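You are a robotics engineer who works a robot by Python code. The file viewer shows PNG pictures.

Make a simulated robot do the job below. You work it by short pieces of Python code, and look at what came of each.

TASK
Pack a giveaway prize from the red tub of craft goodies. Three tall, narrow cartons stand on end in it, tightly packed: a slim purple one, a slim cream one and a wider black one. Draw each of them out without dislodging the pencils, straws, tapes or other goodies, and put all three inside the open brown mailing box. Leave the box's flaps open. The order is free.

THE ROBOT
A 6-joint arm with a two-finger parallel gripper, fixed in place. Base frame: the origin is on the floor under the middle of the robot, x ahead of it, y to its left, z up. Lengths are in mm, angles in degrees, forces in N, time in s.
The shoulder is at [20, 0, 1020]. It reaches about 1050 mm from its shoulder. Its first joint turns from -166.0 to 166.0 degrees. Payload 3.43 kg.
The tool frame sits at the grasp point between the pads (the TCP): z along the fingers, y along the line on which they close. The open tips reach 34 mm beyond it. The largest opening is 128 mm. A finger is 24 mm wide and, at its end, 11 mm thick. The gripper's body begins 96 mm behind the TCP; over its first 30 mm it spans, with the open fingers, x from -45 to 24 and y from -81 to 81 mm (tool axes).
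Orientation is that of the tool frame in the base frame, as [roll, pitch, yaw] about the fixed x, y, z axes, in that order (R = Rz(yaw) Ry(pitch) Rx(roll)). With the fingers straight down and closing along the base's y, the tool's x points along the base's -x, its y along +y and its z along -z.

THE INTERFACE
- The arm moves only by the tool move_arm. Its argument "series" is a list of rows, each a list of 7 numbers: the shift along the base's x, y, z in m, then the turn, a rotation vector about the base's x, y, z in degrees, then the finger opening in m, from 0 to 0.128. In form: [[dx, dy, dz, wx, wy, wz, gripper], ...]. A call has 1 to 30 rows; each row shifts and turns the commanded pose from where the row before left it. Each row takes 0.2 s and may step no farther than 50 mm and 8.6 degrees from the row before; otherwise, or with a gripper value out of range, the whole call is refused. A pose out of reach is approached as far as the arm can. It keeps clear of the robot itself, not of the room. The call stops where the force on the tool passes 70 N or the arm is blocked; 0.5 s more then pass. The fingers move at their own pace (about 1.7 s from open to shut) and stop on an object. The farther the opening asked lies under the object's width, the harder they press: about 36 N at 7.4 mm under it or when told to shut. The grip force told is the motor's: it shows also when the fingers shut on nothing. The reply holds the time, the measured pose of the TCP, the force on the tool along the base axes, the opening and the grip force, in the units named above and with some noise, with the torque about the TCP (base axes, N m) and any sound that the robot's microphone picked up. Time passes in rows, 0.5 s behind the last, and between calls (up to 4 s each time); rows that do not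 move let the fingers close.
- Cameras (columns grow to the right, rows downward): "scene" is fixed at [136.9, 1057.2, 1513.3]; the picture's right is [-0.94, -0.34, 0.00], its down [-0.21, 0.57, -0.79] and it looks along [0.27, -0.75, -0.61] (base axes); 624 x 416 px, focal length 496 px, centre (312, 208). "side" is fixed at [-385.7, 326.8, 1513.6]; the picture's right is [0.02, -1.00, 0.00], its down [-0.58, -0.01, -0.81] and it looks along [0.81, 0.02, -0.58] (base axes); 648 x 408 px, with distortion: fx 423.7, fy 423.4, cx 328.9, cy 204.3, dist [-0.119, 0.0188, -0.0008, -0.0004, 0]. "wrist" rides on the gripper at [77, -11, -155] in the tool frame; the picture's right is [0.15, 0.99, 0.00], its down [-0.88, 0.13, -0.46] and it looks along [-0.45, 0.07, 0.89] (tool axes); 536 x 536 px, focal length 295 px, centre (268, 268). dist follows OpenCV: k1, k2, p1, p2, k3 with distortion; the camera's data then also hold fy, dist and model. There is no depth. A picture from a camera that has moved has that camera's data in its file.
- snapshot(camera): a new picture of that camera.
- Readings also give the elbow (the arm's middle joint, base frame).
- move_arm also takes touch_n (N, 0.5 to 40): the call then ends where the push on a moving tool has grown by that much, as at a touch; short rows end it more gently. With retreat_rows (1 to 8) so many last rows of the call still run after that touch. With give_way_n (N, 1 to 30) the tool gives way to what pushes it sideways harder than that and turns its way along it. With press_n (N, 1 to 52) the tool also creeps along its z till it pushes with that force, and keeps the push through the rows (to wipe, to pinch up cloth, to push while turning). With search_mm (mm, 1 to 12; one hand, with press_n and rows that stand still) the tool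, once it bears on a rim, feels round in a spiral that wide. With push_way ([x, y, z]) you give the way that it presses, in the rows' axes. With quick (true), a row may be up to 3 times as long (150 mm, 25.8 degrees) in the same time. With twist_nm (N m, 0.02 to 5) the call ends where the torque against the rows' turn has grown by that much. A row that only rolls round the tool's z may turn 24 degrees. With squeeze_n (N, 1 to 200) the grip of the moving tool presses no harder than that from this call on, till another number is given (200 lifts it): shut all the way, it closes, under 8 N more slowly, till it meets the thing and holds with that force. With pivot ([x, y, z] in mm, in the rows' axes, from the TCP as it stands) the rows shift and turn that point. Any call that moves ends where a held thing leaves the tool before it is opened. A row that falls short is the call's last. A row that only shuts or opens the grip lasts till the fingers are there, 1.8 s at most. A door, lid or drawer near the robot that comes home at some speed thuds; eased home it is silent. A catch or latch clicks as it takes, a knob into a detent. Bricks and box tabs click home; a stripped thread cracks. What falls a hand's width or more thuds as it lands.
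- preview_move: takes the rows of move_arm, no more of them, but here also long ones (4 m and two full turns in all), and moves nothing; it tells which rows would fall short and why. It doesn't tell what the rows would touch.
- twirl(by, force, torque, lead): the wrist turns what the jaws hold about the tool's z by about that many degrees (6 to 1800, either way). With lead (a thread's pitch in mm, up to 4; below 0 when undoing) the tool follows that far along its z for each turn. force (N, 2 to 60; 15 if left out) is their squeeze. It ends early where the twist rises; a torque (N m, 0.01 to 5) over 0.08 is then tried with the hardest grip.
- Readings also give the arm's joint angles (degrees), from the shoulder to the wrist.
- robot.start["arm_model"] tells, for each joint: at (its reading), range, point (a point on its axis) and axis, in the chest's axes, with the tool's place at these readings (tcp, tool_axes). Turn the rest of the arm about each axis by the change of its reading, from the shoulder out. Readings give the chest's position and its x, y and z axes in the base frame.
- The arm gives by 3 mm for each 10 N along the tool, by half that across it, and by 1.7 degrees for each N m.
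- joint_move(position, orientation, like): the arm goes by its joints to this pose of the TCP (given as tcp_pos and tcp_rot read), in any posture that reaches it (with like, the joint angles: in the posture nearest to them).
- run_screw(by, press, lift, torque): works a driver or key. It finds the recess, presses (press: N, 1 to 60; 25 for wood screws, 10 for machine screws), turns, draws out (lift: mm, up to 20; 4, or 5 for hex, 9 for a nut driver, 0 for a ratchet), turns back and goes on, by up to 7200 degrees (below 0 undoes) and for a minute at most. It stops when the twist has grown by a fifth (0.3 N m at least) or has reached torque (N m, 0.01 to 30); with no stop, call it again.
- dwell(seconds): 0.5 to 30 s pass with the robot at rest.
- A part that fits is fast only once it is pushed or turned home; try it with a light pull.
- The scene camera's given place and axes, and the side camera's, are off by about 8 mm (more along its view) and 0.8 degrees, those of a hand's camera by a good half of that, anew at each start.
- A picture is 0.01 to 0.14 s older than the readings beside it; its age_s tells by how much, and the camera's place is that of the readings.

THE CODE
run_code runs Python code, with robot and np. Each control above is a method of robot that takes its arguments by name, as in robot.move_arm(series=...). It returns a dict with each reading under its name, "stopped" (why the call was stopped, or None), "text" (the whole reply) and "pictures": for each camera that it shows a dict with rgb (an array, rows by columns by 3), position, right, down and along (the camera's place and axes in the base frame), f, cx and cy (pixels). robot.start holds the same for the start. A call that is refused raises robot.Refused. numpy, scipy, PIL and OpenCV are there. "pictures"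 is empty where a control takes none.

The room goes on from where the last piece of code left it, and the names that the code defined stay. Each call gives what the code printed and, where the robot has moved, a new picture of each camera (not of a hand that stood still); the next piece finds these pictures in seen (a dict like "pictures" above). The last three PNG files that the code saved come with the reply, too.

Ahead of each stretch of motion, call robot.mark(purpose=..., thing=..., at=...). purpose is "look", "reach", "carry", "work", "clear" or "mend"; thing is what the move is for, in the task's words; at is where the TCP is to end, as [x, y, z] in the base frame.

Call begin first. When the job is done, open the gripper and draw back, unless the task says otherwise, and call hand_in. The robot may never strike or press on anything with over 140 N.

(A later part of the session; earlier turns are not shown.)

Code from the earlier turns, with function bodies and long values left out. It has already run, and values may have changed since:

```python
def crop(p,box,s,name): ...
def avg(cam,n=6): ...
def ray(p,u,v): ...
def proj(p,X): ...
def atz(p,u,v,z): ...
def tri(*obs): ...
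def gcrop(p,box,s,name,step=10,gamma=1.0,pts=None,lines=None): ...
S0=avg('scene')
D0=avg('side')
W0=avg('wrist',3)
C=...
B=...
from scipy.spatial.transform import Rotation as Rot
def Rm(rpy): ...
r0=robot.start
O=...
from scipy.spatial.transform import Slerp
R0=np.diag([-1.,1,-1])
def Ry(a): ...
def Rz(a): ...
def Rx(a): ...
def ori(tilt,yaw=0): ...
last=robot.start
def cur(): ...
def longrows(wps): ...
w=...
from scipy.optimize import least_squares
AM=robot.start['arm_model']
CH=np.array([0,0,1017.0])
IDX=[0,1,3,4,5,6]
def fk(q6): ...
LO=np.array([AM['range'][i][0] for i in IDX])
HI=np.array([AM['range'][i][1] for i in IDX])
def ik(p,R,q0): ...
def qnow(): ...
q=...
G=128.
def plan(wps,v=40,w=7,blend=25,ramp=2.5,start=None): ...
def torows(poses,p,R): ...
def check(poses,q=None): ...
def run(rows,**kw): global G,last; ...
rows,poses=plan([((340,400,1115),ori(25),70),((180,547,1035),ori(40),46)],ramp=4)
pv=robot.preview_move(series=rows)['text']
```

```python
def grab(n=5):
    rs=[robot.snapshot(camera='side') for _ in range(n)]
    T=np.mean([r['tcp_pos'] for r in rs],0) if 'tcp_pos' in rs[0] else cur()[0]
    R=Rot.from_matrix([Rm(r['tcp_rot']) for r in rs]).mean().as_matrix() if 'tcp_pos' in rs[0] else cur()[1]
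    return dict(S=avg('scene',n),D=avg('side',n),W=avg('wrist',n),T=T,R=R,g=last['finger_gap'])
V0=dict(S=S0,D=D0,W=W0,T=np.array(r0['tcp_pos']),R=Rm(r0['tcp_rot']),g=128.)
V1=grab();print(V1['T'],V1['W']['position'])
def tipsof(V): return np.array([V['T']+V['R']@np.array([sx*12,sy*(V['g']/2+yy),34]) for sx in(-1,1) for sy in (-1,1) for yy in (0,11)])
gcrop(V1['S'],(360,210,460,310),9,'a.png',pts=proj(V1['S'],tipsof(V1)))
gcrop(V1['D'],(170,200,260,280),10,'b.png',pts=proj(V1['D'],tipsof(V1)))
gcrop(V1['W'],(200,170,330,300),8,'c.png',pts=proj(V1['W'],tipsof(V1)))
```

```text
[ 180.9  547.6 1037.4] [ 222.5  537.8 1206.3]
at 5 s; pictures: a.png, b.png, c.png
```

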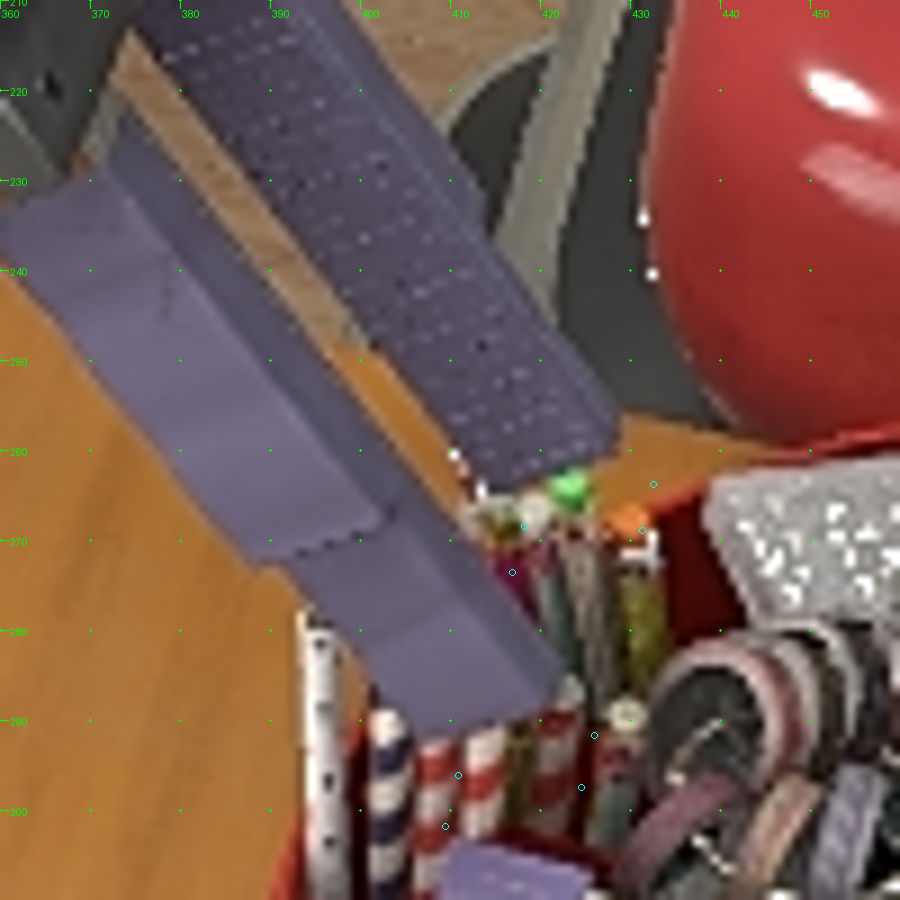

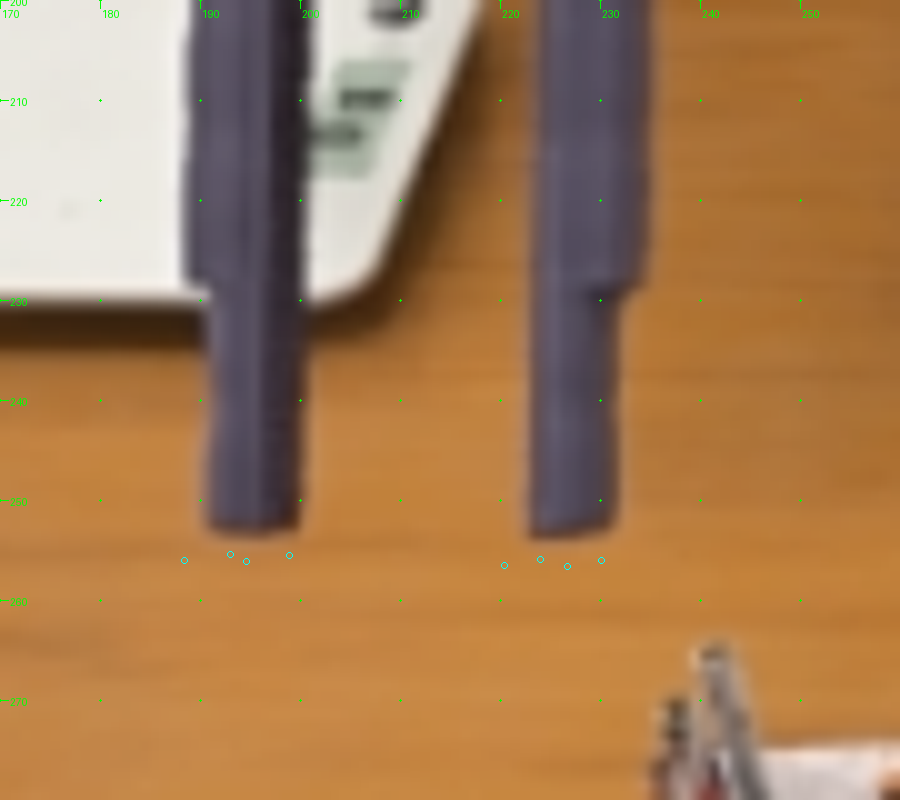

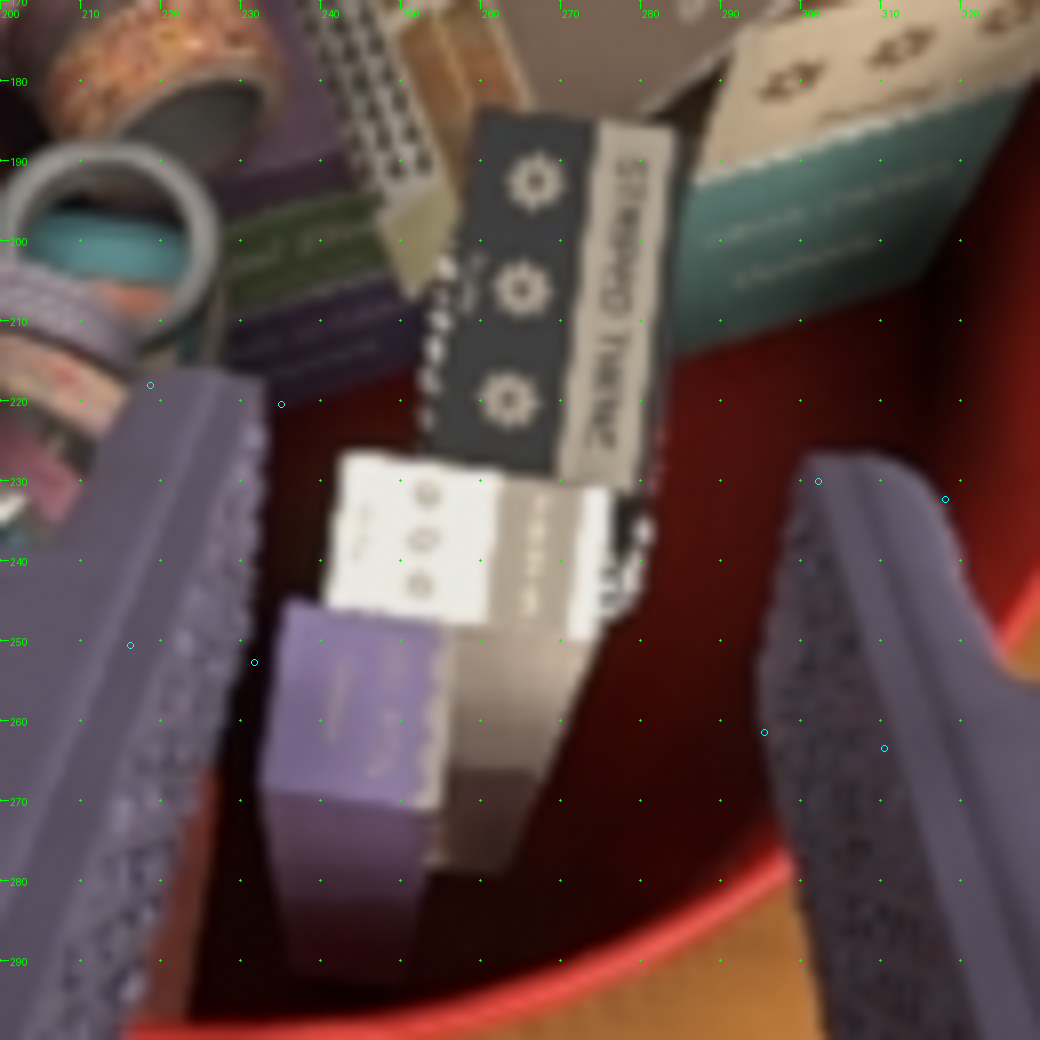

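```python
VS={0:V0,1:V1}
KN=[] # view, cam, tool point, uv
for vi,c,x,y,uv in [(0,'S',-12,-64,(335,51)),(0,'S',12,-64,(345.3,52)),(0,'S',-12,75,(315,73.5)),(0,'S',12,75,(325.5,75)),
 (0,'D',12,75,(433.5,140.7)),(0,'D',12,64,(438.2,140.7)),(0,'D',12,-64,(495.3,142.5)),
 (0,'W',12,-64,(171.7,209.3)),(0,'W',-12,-64,(172,241)),(0,'W',12,64,(358.3,235.2)),(0,'W',-12,64,(350,264.5)),
 (1,'S',-12,-23,(413.5,265.5)),(1,'S',12,-23,(428.3,260.7)),(1,'S',-12,34,(406.5,292.8)),(1,'S',12,34,(421.7,288.7)),
 (1,'D',12,-23,(222.8,253.8)),(1,'D',12,34,(190.6,253.2)),(1,'D',-12,-34,(232,253)),(1,'D',-12,23,(200.5,252.8)),
 (1,'W',12,-23,(233,217.3)),(1,'W',12,23,(300.5,226.7))]:
    KN.append((vi,c,np.array([x,y,34.]),uv))
OB={}
for k,(a,b) in {**C,**B}.items(): OB[k]=[(0,'S',a),(0,'D',b)]
OB['f1']=[(0,'S',(465.6,331.2)),(0,'D',(209,323))];OB['f2']=[(0,'S',(454.8,328.3)),(0,'D',(211,316))];OB['f3']=[(0,'S',(444.3,325.4)),(0,'D',(213.2,309.5))]
OB['p-+']=[(0,'S',(422.5,316.3))]
for k,uv in {'k--':(259.5,183.3),'k-+':(287,186),'c--':(242.7,226.3),'c-+':(276.7,231),'c++':(275,250.3),'c+-':(240.5,245.5),'p--':(235.5,244.7),'p+-':(232.5,268.5),'p++':(254.7,271.2),'p-+':(257.3,247.7),'f1':(266.8,192.5),'f2':(265.2,206),'f3':(263.5,219.9),'ring':(213,201)}.items(): OB[k].append((1,'W',uv))
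OB['fl-x-'].append((0,'W',(382.5,233.3)))
CI={'S':0,'D':1,'W':2}
def corr(p,d):
    A=np.array([p['right'],p['down'],p['along']],float).T
    q=dict(p);q['position']=np.array(p['position'])+A@d[:3]
    A2=A@Rot.from_rotvec(np.radians(d[3:])).as_matrix()
    q['right'],q['down'],q['along']=A2.T;return q
def ba():
    global CAL,PT
    keys=list(OB);X0=np.array([tri(*[(VS[v][c],*uv) for v,c,uv in OB[k]])[0] for k in keys])
    sig=np.array([[6,6,10,.6,.6,.6]]*2+[[3,3,5,.35,.35,.35]])
    def f(x):
        d=x[:18].reshape(3,6);X=x[18:].reshape(-1,3)
        cams={(v,c):corr(VS[v][c],d[CI[c]]) for v in VS for c in CI}
        r=[(d/sig).ravel()]
        for v,c,t,uv in KN: r.append((proj(cams[v,c],VS[v]['T']+VS[v]['R']@t)[0]-uv)/(1.0 if c=='W' else .6))
        for k,Xi in zip(keys,X):
            for v,c,uv in OB[k]: r.append((proj(cams[v,c],Xi)[0]-uv)/(.8 if c=='W' else .5))
        return np.concatenate(r)
    s=least_squares(f,np.r_[np.zeros(18),X0.ravel()],loss='soft_l1')
    CAL=s.x[:18].reshape(3,6);PT=dict(zip(keys,s.x[18:].reshape(-1,3)))
    print(CAL.round(2),'rms',np.sqrt(np.mean(s.fun**2)),abs(s.fun).max())
ba()
for k in PT: print(k,PT[k])
def cam(V,c): return corr(V[c],CAL[CI[c]])
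def atx(p,u,v,x):
    o,d=ray(p,u,v); return o+d*(x-o[0])/d[0]
def aty(p,u,v,y):
    o,d=ray(p,u,v); return o+d*(y-o[1])/d[1]
print(atx(cam(V1,'W'),236.5,291,PT['p+-'][0]),atx(cam(V1,'W'),263.3,279.3,PT['c++'][0]))
```

```text
[[  2.7   2.  -11.4  -0.7  -0.1  -0. ]
 [-10.2   2.4  -8.3  -0.2   0.7   0.2]
 [  1.2   2.5  -1.9  -0.1   0.1   0.3]] rms 4.997481858675281 53.646115913367
k+- [119.4 539.1 920.2]
k-- [ 67.7 539.3 920.1]
k-+ [ 66.8 568.  920.5]
k++ [118.8 567.8 919.9]
c+- [140.7 528.9 923. ]
c-- [120.  528.2 922.8]
c-+ [120.3 563.  923. ]
c++ [140.7 563.3 923. ]
p+- [164.6 524.1 921.5]
p-- [140.6 523.8 922.8]
p++ [164.6 545.5 922.7]
straw0 [194.4 507.3 949.3]
pencil_or [188.4 473.5 920.8]
ring [ 79.2 489.  885.8]
bot-+ [552.7 507.4 747.6]
bot-- [553.5 266.9 745.4]
rim-+ [553.  506.9 876. ]
rim+- [879.4 264.9 874.8]
fl-x+ [506.1 505.2 985.6]
fl-x- [539.1 201.  938.2]
fl+y- [551.4 554.9 990.6]
fl+y+ [878.3 551.3 986.5]
fl+x+ [923.3 501.6 983. ]
fl+x- [921.1 269.6 984.2]
fl-y+ [876.1 219.3 987.4]
fl-y- [552.  221.5 989.6]
f1 [ 77.1 548.7 920.1]
f2 [ 92.8 548.7 920.1]
f3 [108.3 548.4 919.8]
p-+ [141.3 545.9 924.2]
[164.6 526.4 762.7] [140.7 564.9 758.2]
at 5 s; pictures: none, as the robot has not moved
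```

```python
OB['fl-x-'].pop()
print(proj(cam(V0,'W'),[PT['bot--'],[506,272,985],PT['fl-y-']]))
OB['bot--'].append((0,'W',(382.5,233.3)))
ba()
for k in PT: print(k,PT[k])
print(atx(cam(V1,'W'),236.5,291,PT['p+-'][0]),atx(cam(V1,'W'),263.3,279.3,PT['c++'][0]))
gcrop(V1['W'],(130,50,370,310),4,'c.png',step=20,gamma=.8)
gcrop(V0['W'],(330,200,536,400),4,'a.png',step=20,pts=proj(cam(V0,'W'),[PT[k] for k in B]))
```

```text
[[378.7 233.6]
 [466.8 269.5]
 [411.7 300. ]]
[[  2.6   1.6 -11.9  -0.7  -0.1  -0. ]
 [ -2.8   3.5  -9.5  -0.1   0.2   0.2]
 [  2.2   2.6  -0.9   0.   -0.1   0.2]] rms 0.47102679624554045 1.2990328232353932
k+- [119.2 538.9 920. ]
k-- [ 67.5 538.8 919.6]
k-+ [ 66.6 567.6 920. ]
k++ [118.7 567.8 919.8]
c+- [140.6 528.7 922.9]
c-- [119.8 528.  922.5]
c-+ [120.1 562.8 922.7]
c++ [140.5 563.2 922.9]
p+- [164.5 524.1 921.5]
p-- [140.4 523.7 922.7]
p++ [164.5 545.5 922.8]
straw0 [194.3 507.3 949.5]
pencil_or [188.3 473.5 920.8]
ring [ 79.1 488.5 885.4]
bot-+ [550.8 510.2 751. ]
bot-- [551.1 270.4 748.7]
rim-+ [551.3 509.2 878.6]
rim+- [874.8 269.9 878.8]
fl-x+ [505.  506.9 987.4]
fl-x- [504.  275.4 987.7]
fl+y- [549.9 556.9 992.8]
fl+y+ [873.1 555.  990.6]
fl+x+ [917.7 505.7 987.2]
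fl+x- [916.4 274.3 987.5]
fl-y+ [872.1 223.8 990.4]
fl-y- [551.  223.5 991. ]
f1 [ 76.9 548.3 919.6]
f2 [ 92.6 548.4 919.7]
f3 [108.2 548.2 919.5]
p-+ [141.1 545.7 924. ]
[164.5 525.7 763.8] [140.5 564.  759. ]
at 5 s; pictures: c.png, a.png
```

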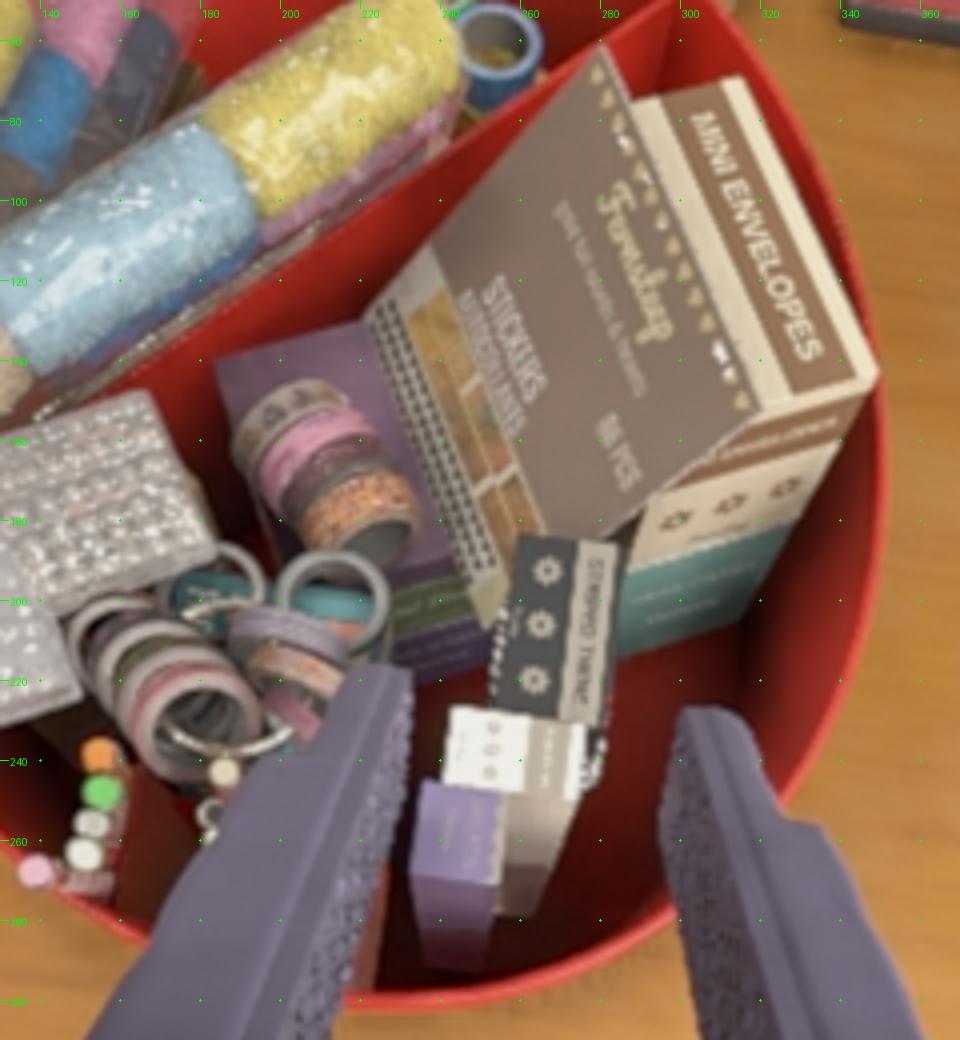

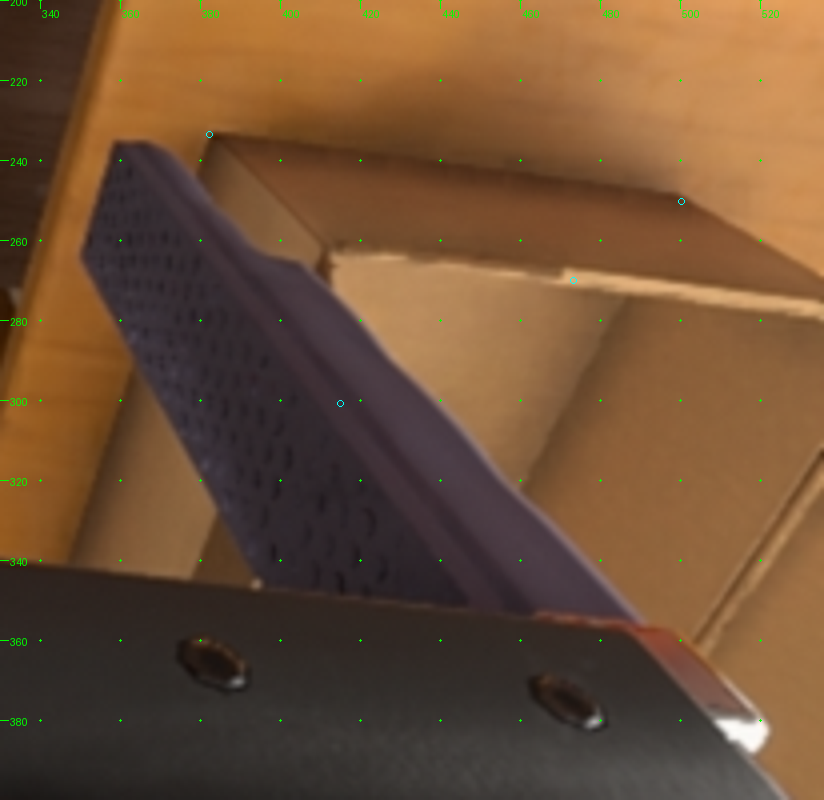

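```python
print('card top corner',tri((cam(V1,'W'),320,153),(cam(V1,'S'),470,349.3)),'card low corner',atz(cam(V1,'W'),252,207,830))
Rk=ori(40);Tk=np.array([98.4,553.3,923.]);pre=Tk-50*Rk[:,2]+np.array([-6,0,5])
rows,poses=plan([(pre,Rk,44)],v=25,ramp=3);check(poses)
robot.mark(purpose='reach',thing='black carton',at=Tk.tolist())
run(rows)
V2=grab()
def boxlines(lo,hi,col=(0,255,255),top=True):
    c=[(lo[0],lo[1]),(hi[0],lo[1]),(hi[0],hi[1]),(lo[0],hi[1])]
    return [((*c[i],hi[2]),(*c[(i+1)%4],hi[2]),col) for i in range(4)]
KB=((67,539,755),(119,567.7,920));CB=((120,528.3,755),(140.5,563,922.7));PB=((140.5,524,755),(164.5,545.5,922.5))
L=boxlines(*KB)+boxlines(*CB)+boxlines(*PB)
gcrop(cam(V2,'W'),(190,170,350,330),6,'c.png',pts=proj(cam(V2,'W'),tipsof(V2)),lines=L)
gcrop(cam(V2,'S'),(385,250,495,360),8,'a.png',pts=proj(cam(V2,'S'),tipsof(V2)),lines=L)
gcrop(cam(V2,'D'),(170,250,270,350),8,'b.png',pts=proj(cam(V2,'D'),tipsof(V2)),lines=L)
print(pre)
```

```text
card top corner (array([ 60.4, 598.3, 956.3]), [12.8, 12.8]) card low corner [ 56.  532.9 830. ]
n 7 err 0.0 min [-64.3  32.1  78.9  33.4  81.   51.4] max [-59.8  32.8  88.3  35.9  91.6  53.8]
time_s: 7.0
tcp_pos: [126.2, 553.1, 965.0]
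tcp_rot: [179.7, -40.0, 180.0]
wrist_force: [0.4, -1.1, -0.6]
moment: [0.0, 0.0, -0.02]
finger_gap: 45.9
finger_force: 0.0
joint angles: [-64.3, 32.7, 0.0, 88.7, 36.1, 80.5, 51.2]
 STOP: None
[124.5 553.3 966.3]
at 7 s; pictures: scene, wrist, side, c.png, a.png, b.png
```

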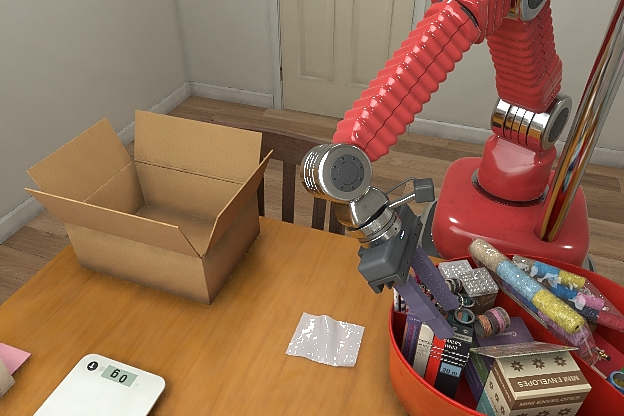

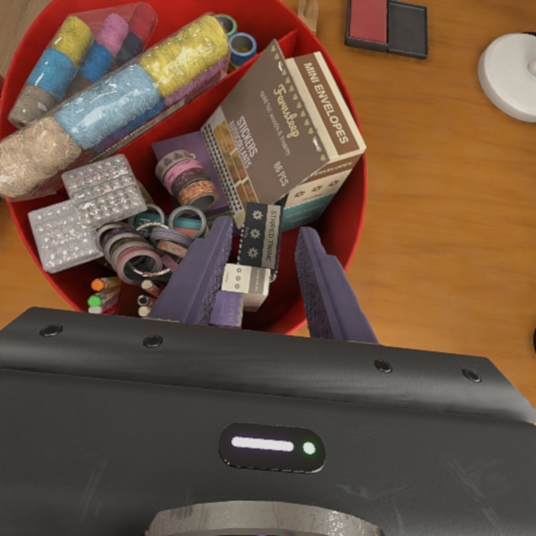

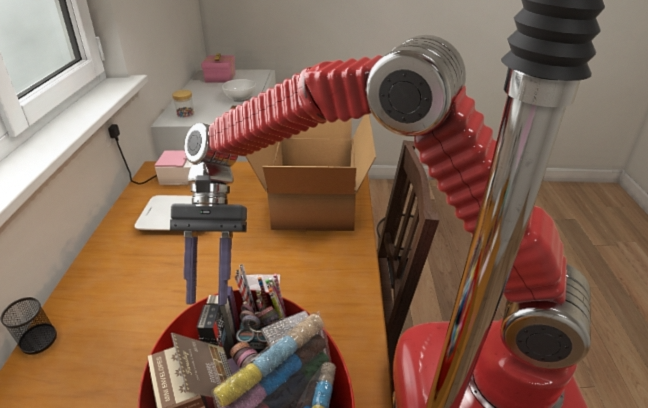

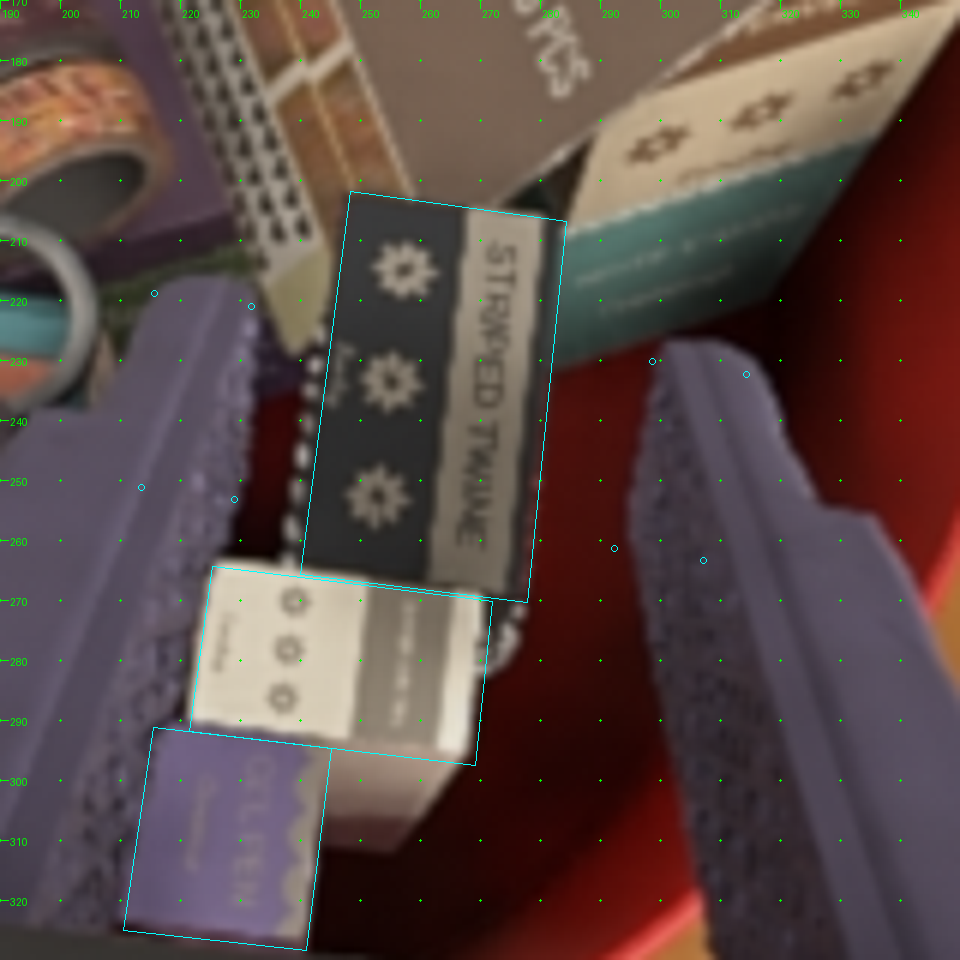

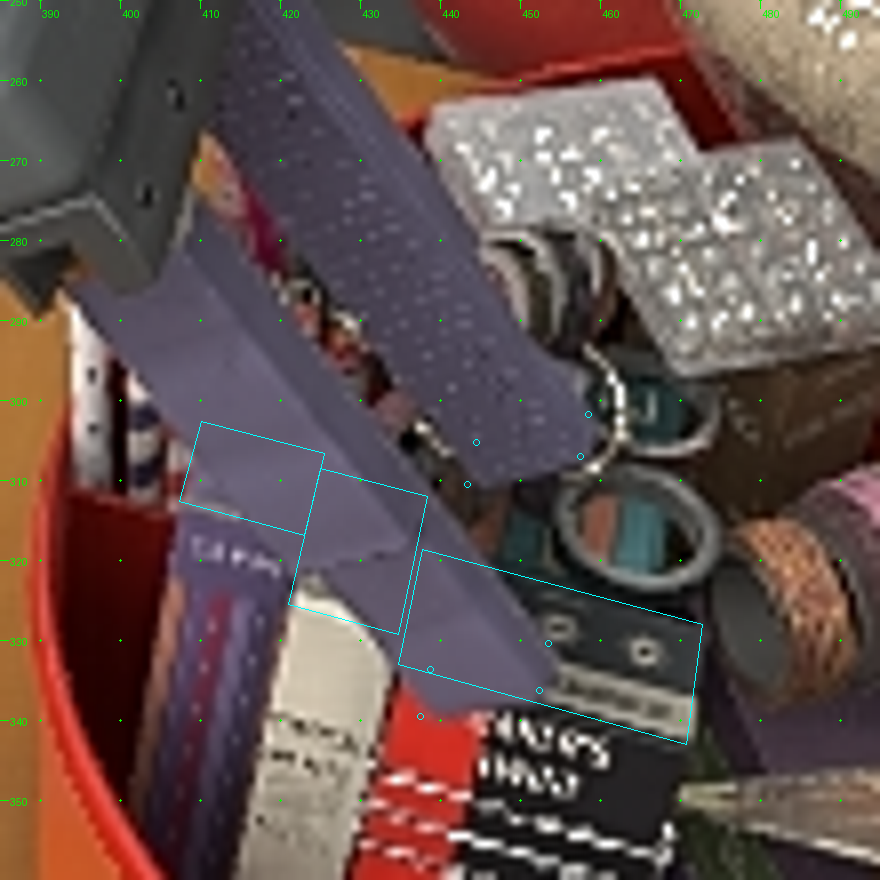

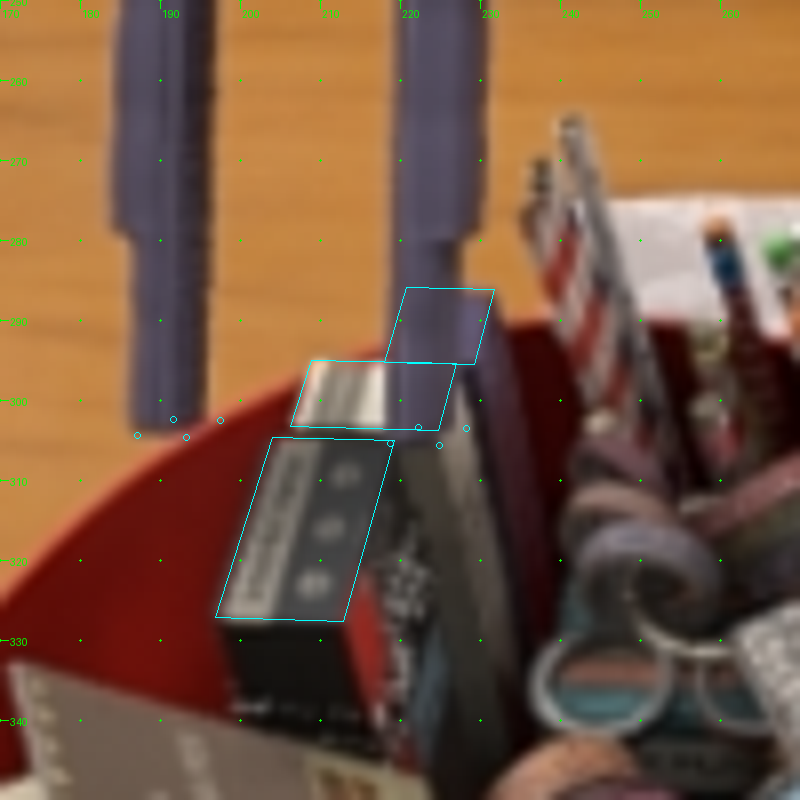

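```python
print('top',tri((cam(V1,'W'),320,153),(cam(V1,'S'),496,358),(cam(V1,'D'),171.5,332.7)))
print('low',tri((cam(V1,'W'),252,207),(cam(V1,'S'),470,349.3),(cam(V2,'W'),239,229.5)))
print(V2['T'],Rot.from_matrix(V2['R']).as_euler('xyz',degrees=True), V2['R'].T@(V2['W']['position']-V2['T']),V1['R'].T@(V1['W']['position']-V1['T']))
print([robot.snapshot(camera='side').get('tcp_pos') for i in range(3)])
```

```text
top (array([ 35.4, 598.3, 941.8]), [1.5, 1.3, 1.3])
low (array([ 65.3, 531.7, 857.2]), [3.2, 5.6, 2.6])
[126.2 553.1 965. ] [179.7 -40.  180. ] [  78.8  -10.5 -155.9] [  76.2  -10.6 -156.3]
[None, None, None]
at 7 s; pictures: none, as the robot has not moved
```

```python
rows,poses=plan([((98.4,552.9,923),Rk,46)],v=12,ramp=1,start=(np.array([125.3,553.6,965.5]),Rk,46))
run(rows,touch_n=4)
if last['stopped'] is None:
    run([[0,0,0,0,0,0,0.0]],squeeze_n=15)
V3=grab(3)
gcrop(cam(V3,'W'),(170,160,370,340),5,'c.png',lines=L)
gcrop(cam(V3,'S'),(385,270,495,380),8,'a.png',lines=L)
gcrop(cam(V3,'D'),(170,260,270,360),8,'b.png',lines=L)
```

```text
time_s: 9.4
tcp_pos: [96.7, 552.6, 923.0]
tcp_rot: [179.8, -40.0, 180.0]
wrist_force: [0.0, -0.6, -0.2]
moment: [0.01, -0.02, 0.03]
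finger_gap: 45.9
finger_force: 0.1
joint angles: [-66.6, 34.1, 0.0, 93.1, 37.9, 74.7, 49.2]
 STOP: None
time_s: 11.0
tcp_pos: [97.2, 552.7, 923.4]
tcp_rot: [179.8, -40.1, 179.9]
wrist_force: [-0.3, -0.7, 0.2]
mean force: [-0.17, 0.22, 0.14]
moment: [0.02, -0.01, 0.0]
finger_gap: 29.2
finger_force: 13.8
joint angles: [-66.6, 34.1, 0.0, 93.1, 37.9, 74.8, 49.2]
 STOP: None
at 11 s; pictures: scene, wrist, side, c.png, a.png, b.png
```

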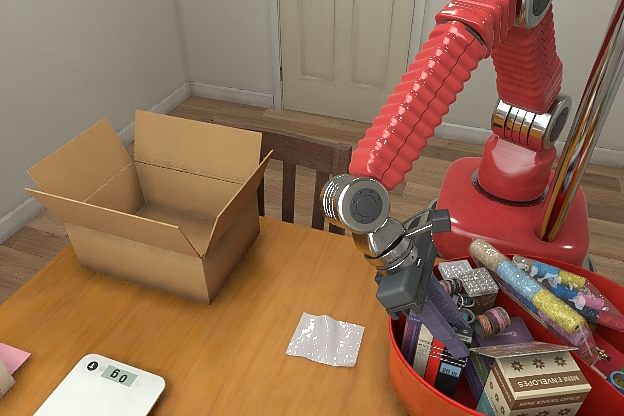

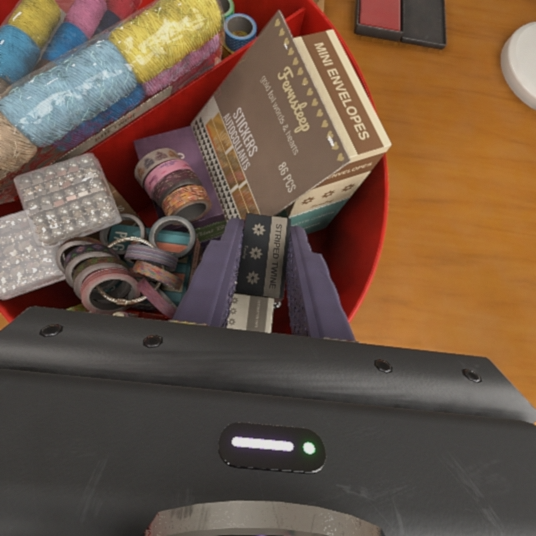

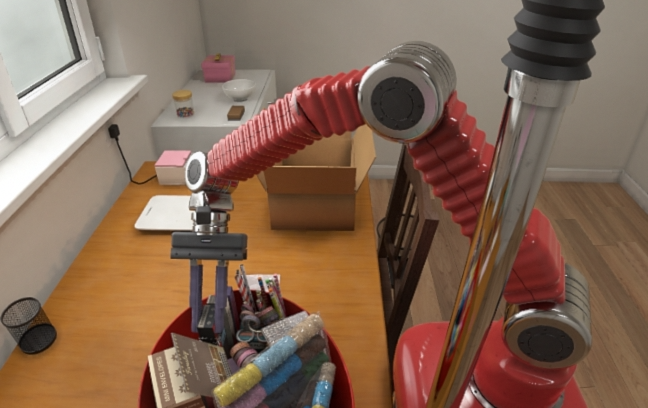

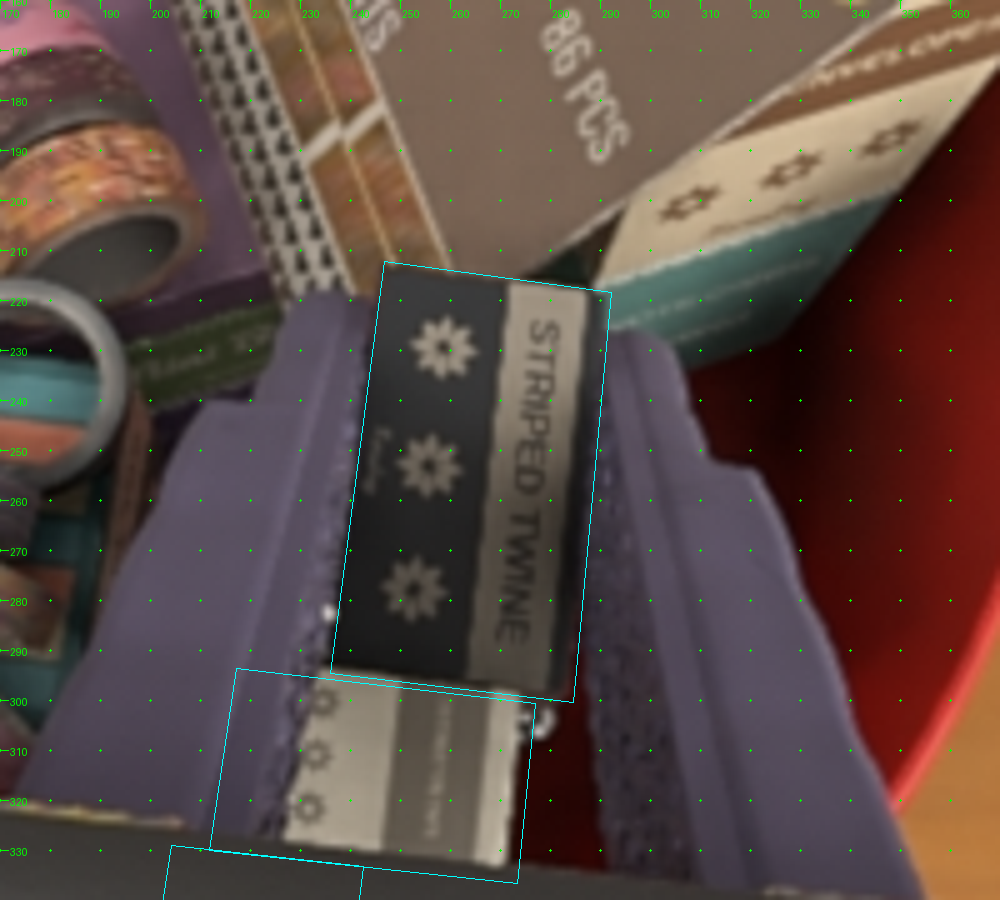

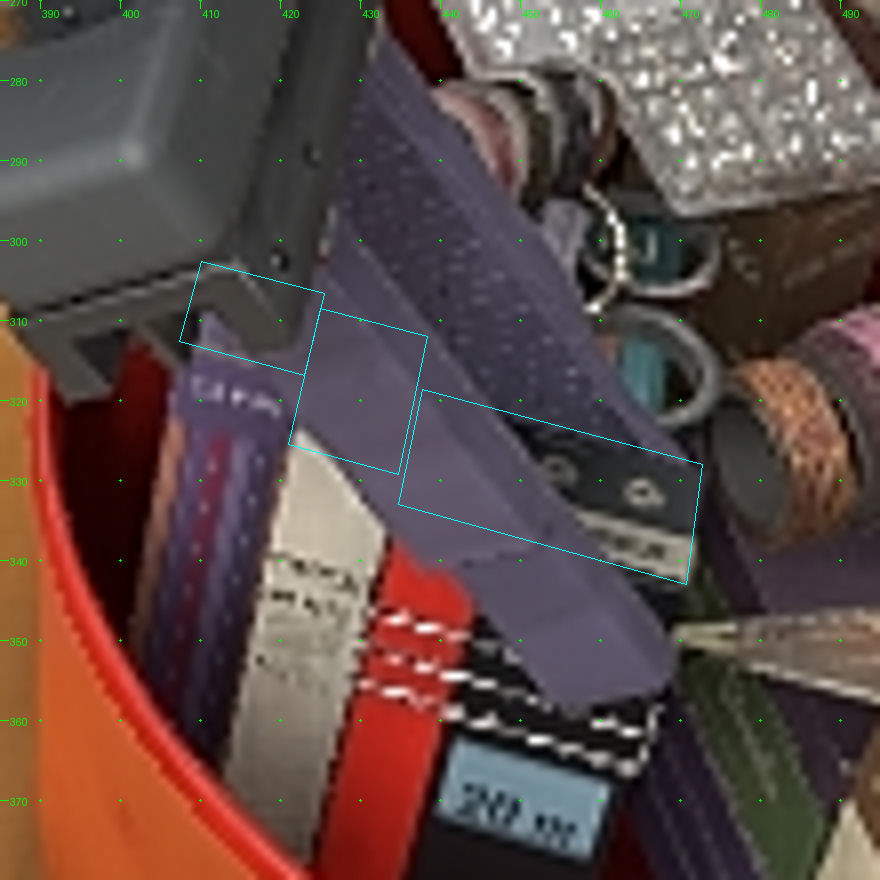

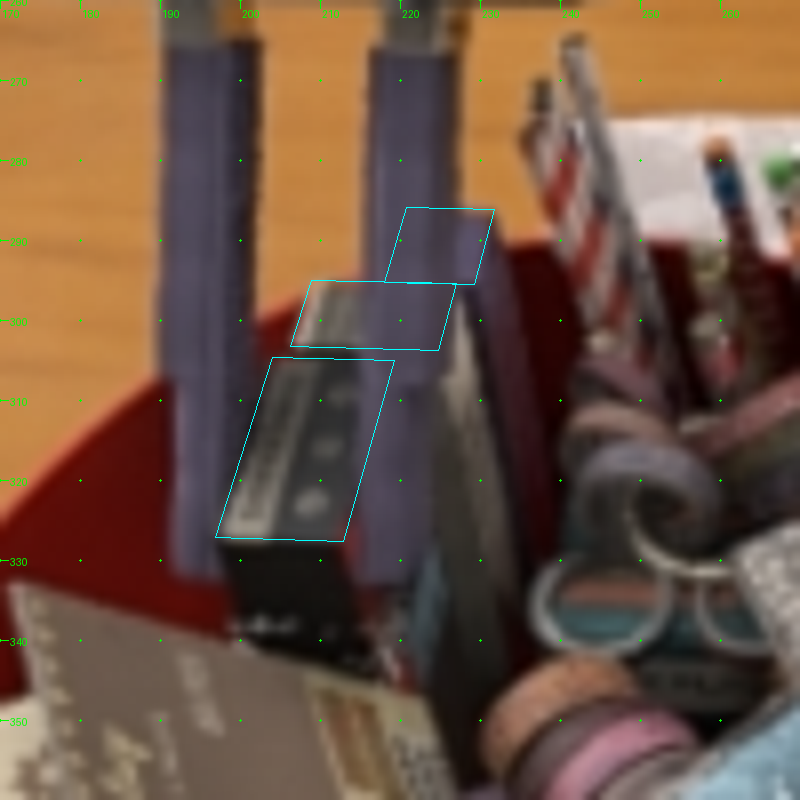

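```python
Tg=np.array([97.3,552.7,923.2])
robot.mark(purpose='carry',thing='black carton',at=[95,553,1138])
rows,poses=plan([(Tg+[-1,0,30],Rk,0,10),(Tg+[-2,0.5,130],Rk,0,18),(Tg+[-2.5,0.5,215],Rk,0,25)],ramp=2,start=(Tg,Rk,0));check(poses)
run(rows+[[0]*7]*0)
V4=grab(3)
def fullbox(c8,col=(255,255,0)):
    return [(c8[i],c8[j],col) for i in range(8) for j in range(i) if bin(i^j).count('1')==1]
def corners(lo,hi): return np.array([[x,y,z] for x in (lo[0],hi[0]) for y in (lo[1],hi[1]) for z in (lo[2],hi[2])],float)
Kt=(corners((67,538.2,755),(119,567.3,920))-Tg)@Rk
def held(V,Ct): return fullbox(V['T']+Ct@V['R'].T)
gcrop(cam(V4,'S'),(380,170,560,390),4.5,'a.png',lines=L+held(V4,Kt))
gcrop(cam(V4,'D'),(130,180,290,360),5,'b.png',lines=L+held(V4,Kt))
```

```text
n 14 err 0.0 min [-66.9  24.1  76.6  36.2  75.3  49.5] max [-66.6  34.1  92.7  37.6  96.1  65.3]
time_s: 14.2
tcp_pos: [95.0, 551.7, 1135.6]
tcp_rot: [179.8, -40.1, 179.9]
wrist_force: [0.0, -0.3, -0.3]
moment: [-0.01, 0.0, -0.02]
finger_gap: 29.1
finger_force: 13.3
joint angles: [-66.8, 24.0, 0.0, 77.0, 36.6, 95.7, 65.2]
 STOP: None
at 14 s; pictures: scene, wrist, side, a.png, b.png
```

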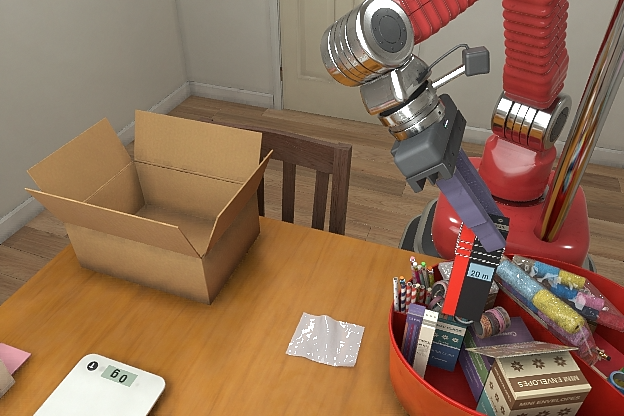

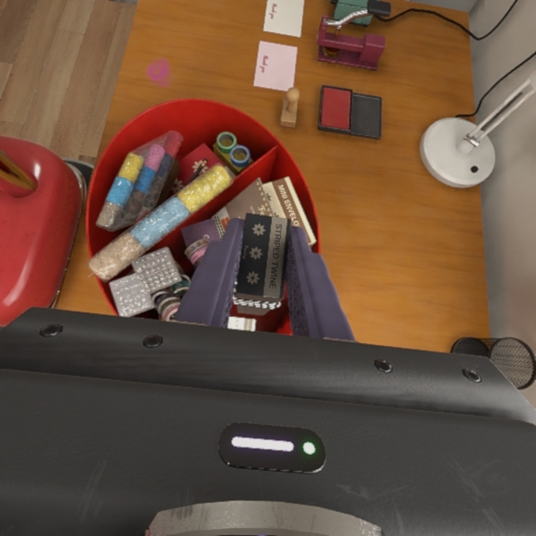

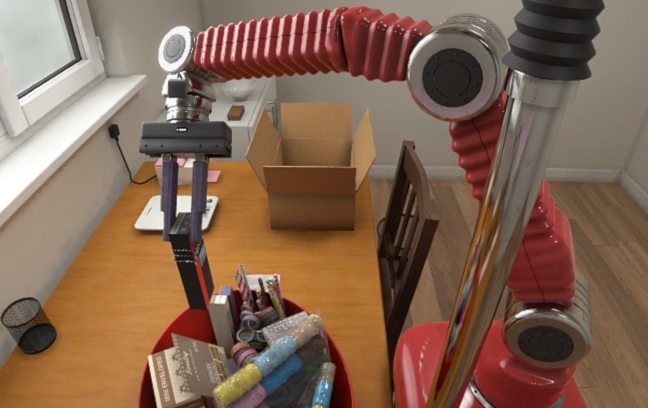

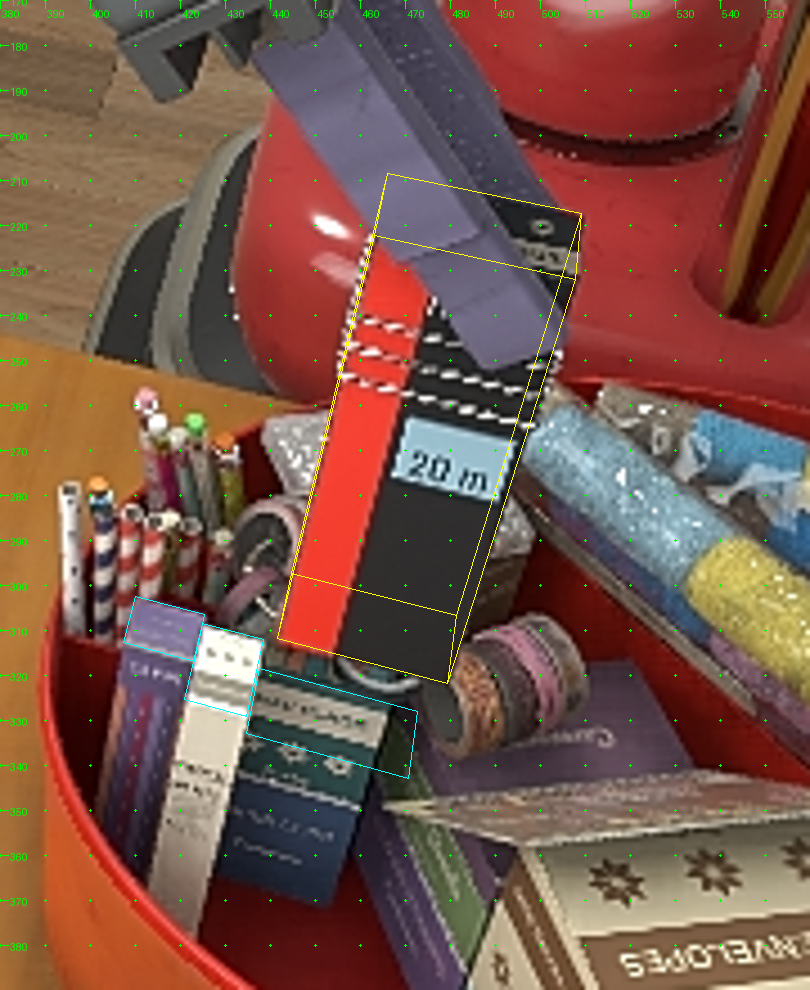

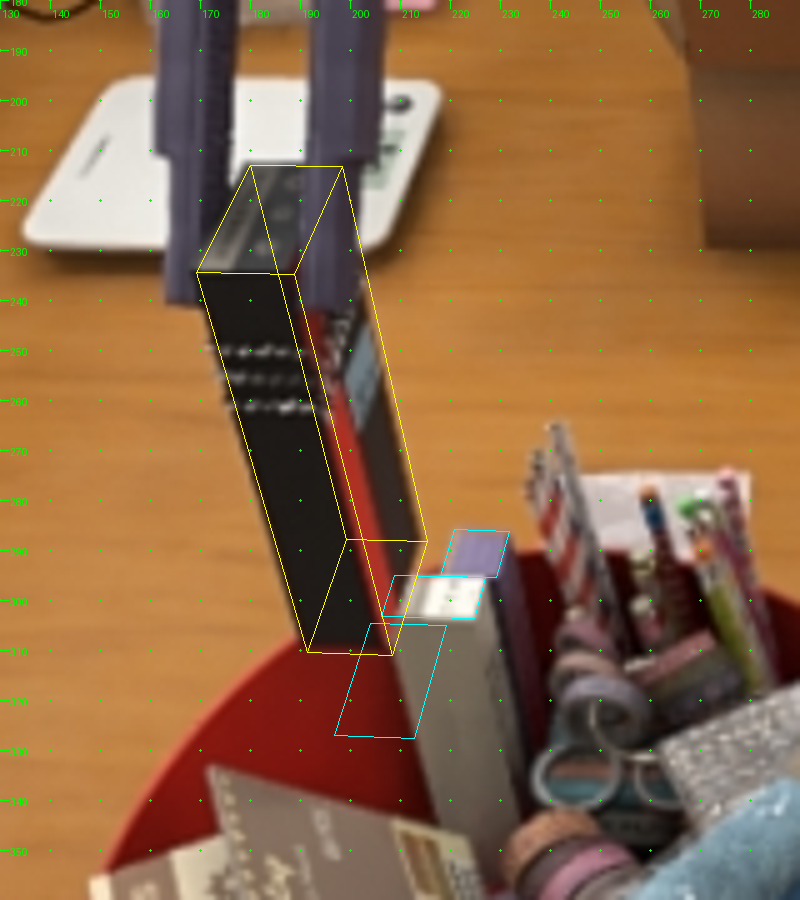

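```python
# clearance check of hand and carton against the mailing box
def quad(a,b,c,d,n=40):
    u,v=np.meshgrid(np.linspace(0,1,n*2),np.linspace(0,1,n));u=u.reshape(-1,1);v=v.reshape(-1,1)
    a,b,c,d=map(np.array,(a,b,c,d));return (1-v)*((1-u)*a+u*b)+v*((1-u)*d+u*c)
x0,x1,y0,y1,zr=555,871,274,506,879
BOX=np.vstack([quad((x0,y0,755),(x0,y1,755),(x0,y1,zr),(x0,y0,zr)),quad((x1,y0,755),(x1,y1,755),(x1,y1,zr),(x1,y0,zr)),
 quad((x0,y0,755),(x1,y0,755),(x1,y0,zr),(x0,y0,zr)),quad((x0,y1,755),(x1,y1,755),(x1,y1,zr),(x0,y1,zr)),
 quad((x0,y0,zr),(x0,y1,zr),(507,y1,989),(507,y0,989)),quad((x1,y0,zr),(x1,y1,zr),(915,y1,989),(915,y0,989)),
 quad((x0,y0,zr),(x1,y0,zr),(x1,225,992),(x0,225,992)),quad((x0,y1,zr),(x1,y1,zr),(x1,554,992),(x0,554,992))])
def parts(g): return {'fing':((-13,-g/2-16,-96),(13,g/2+16,34)),'body':((-45,-68,-150),(26,68,-96)),'cam':((60,-30,-188),(103,8,-146)),'wrist':((-50,-55,-300),(50,55,-150))}
def bdist(P,lo,hi): return np.linalg.norm(np.maximum(np.maximum(np.array(lo)-P,P-np.array(hi)),0),axis=1).min()
def clear(poses,g,Ct=None,cloud=None):
    cloud=BOX if cloud is None else cloud;out={}
    for i,(p,R,_) in enumerate(poses):
        Pl=(cloud-p)@R
        ds={k:bdist(Pl,*v) for k,v in parts(g).items()}
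        if Ct is not None:
            A=np.array([Ct[4]-Ct[0],Ct[2]-Ct[0],Ct[1]-Ct[0]]);n=np.linalg.norm(A,axis=1)
            ds['held']=bdist((Pl-Ct[0])@(A/n[:,None]).T,(0,0,0),n)
        for k,d in ds.items():
            if k not in out or d<out[k][0]: out[k]=(round(float(d),1),i)
    print(out)
Ra=ori(-18);Et=(Kt[0]+Kt[2])/2
Ta=np.array([832,430,772.])-Ra@Et;print(Ta,(Ta+Kt@Ra.T).max(0),(Ta+Kt@Ra.T).min(0))
rows,poses=plan([((240,535,1155),ori(20),0),((440,450,1140),ori(-10),0),((640,430,1020),Ra,0),((Ta[0]-3,430,Ta[2]+40),Ra,0,32),(Ta,Ra,0,22)],v=40,ramp=3)
check(poses);clear(poses,30,Kt);pv=robot.preview_move(series=rows)['text'];print(pv)
```

```text
[705.4 430.  886.8] [859.6 444.5 903.5] [692.1 415.5 772. ]
n 24 err 0.0 min [-66.4  22.3  52.2 -12.2  57.7  40.1] max [-35.3  55.4  76.8  35.7  98.4  64.9]
{'fing': (45.0, 21), 'body': (43.0, 23), 'cam': (52.7, 23), 'wrist': (72.2, 23), 'held': (11.5, 23)}
every row is in reach
at 14 s; pictures: scene, wrist, side
```

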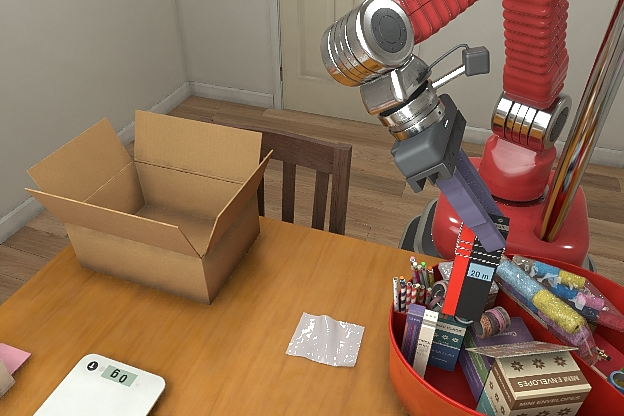

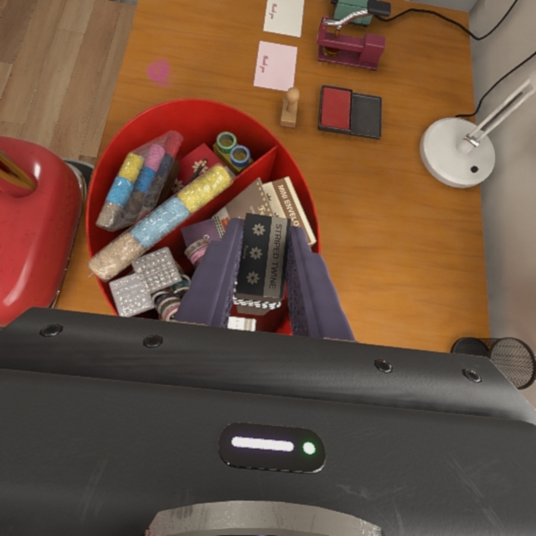

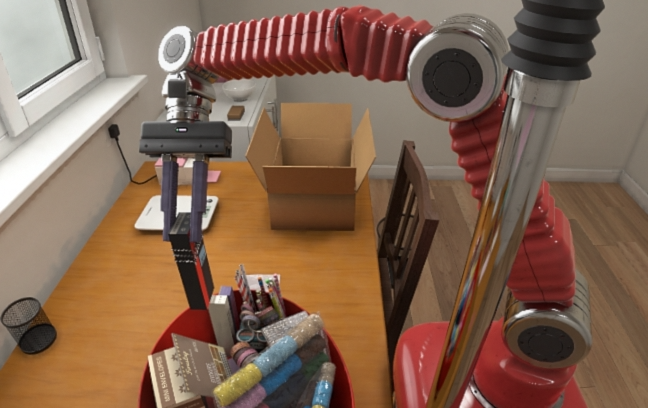

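```python
Ta=np.array([828,430,772.])-Ra@Et
rows,poses=plan([((240,538,1158),ori(20),0),((440,450,1140),ori(-10),0),((640,430,1020),Ra,0),((Ta[0]-3,430,Ta[2]+40),Ra,0,32),(Ta,Ra,0,22)],v=40,ramp=3)
robot.mark(purpose='carry',thing='black carton',at=[672,430,798])
run(rows)
V5=grab(3)
BL=boxlines((x0,y0,0),(x1,y1,756))+boxlines((x0,y0,0),(x1,y1,zr))
gcrop(cam(V5,'S'),(15,60,295,315),3.5,'a.png',step=20,lines=BL+held(V5,Kt))
gcrop(cam(V5,'W'),(0,0,536,360),2,'c.png',step=40,gamma=.8,lines=BL[:4]+held(V5,Kt))
```

```text
time_s: 19.5
tcp_pos: [701.2, 430.4, 888.5]
tcp_rot: [-179.8, 17.9, -179.9]
wrist_force: [0.6, 0.2, -0.8]
moment: [-0.01, 0.08, -0.01]
finger_gap: 29.1
finger_force: 12.6
joint angles: [-35.5, 54.9, 0.0, 53.3, -12.2, 57.9, 40.7]
 STOP: None
at 19 s; pictures: scene, wrist, side, a.png, c.png
```

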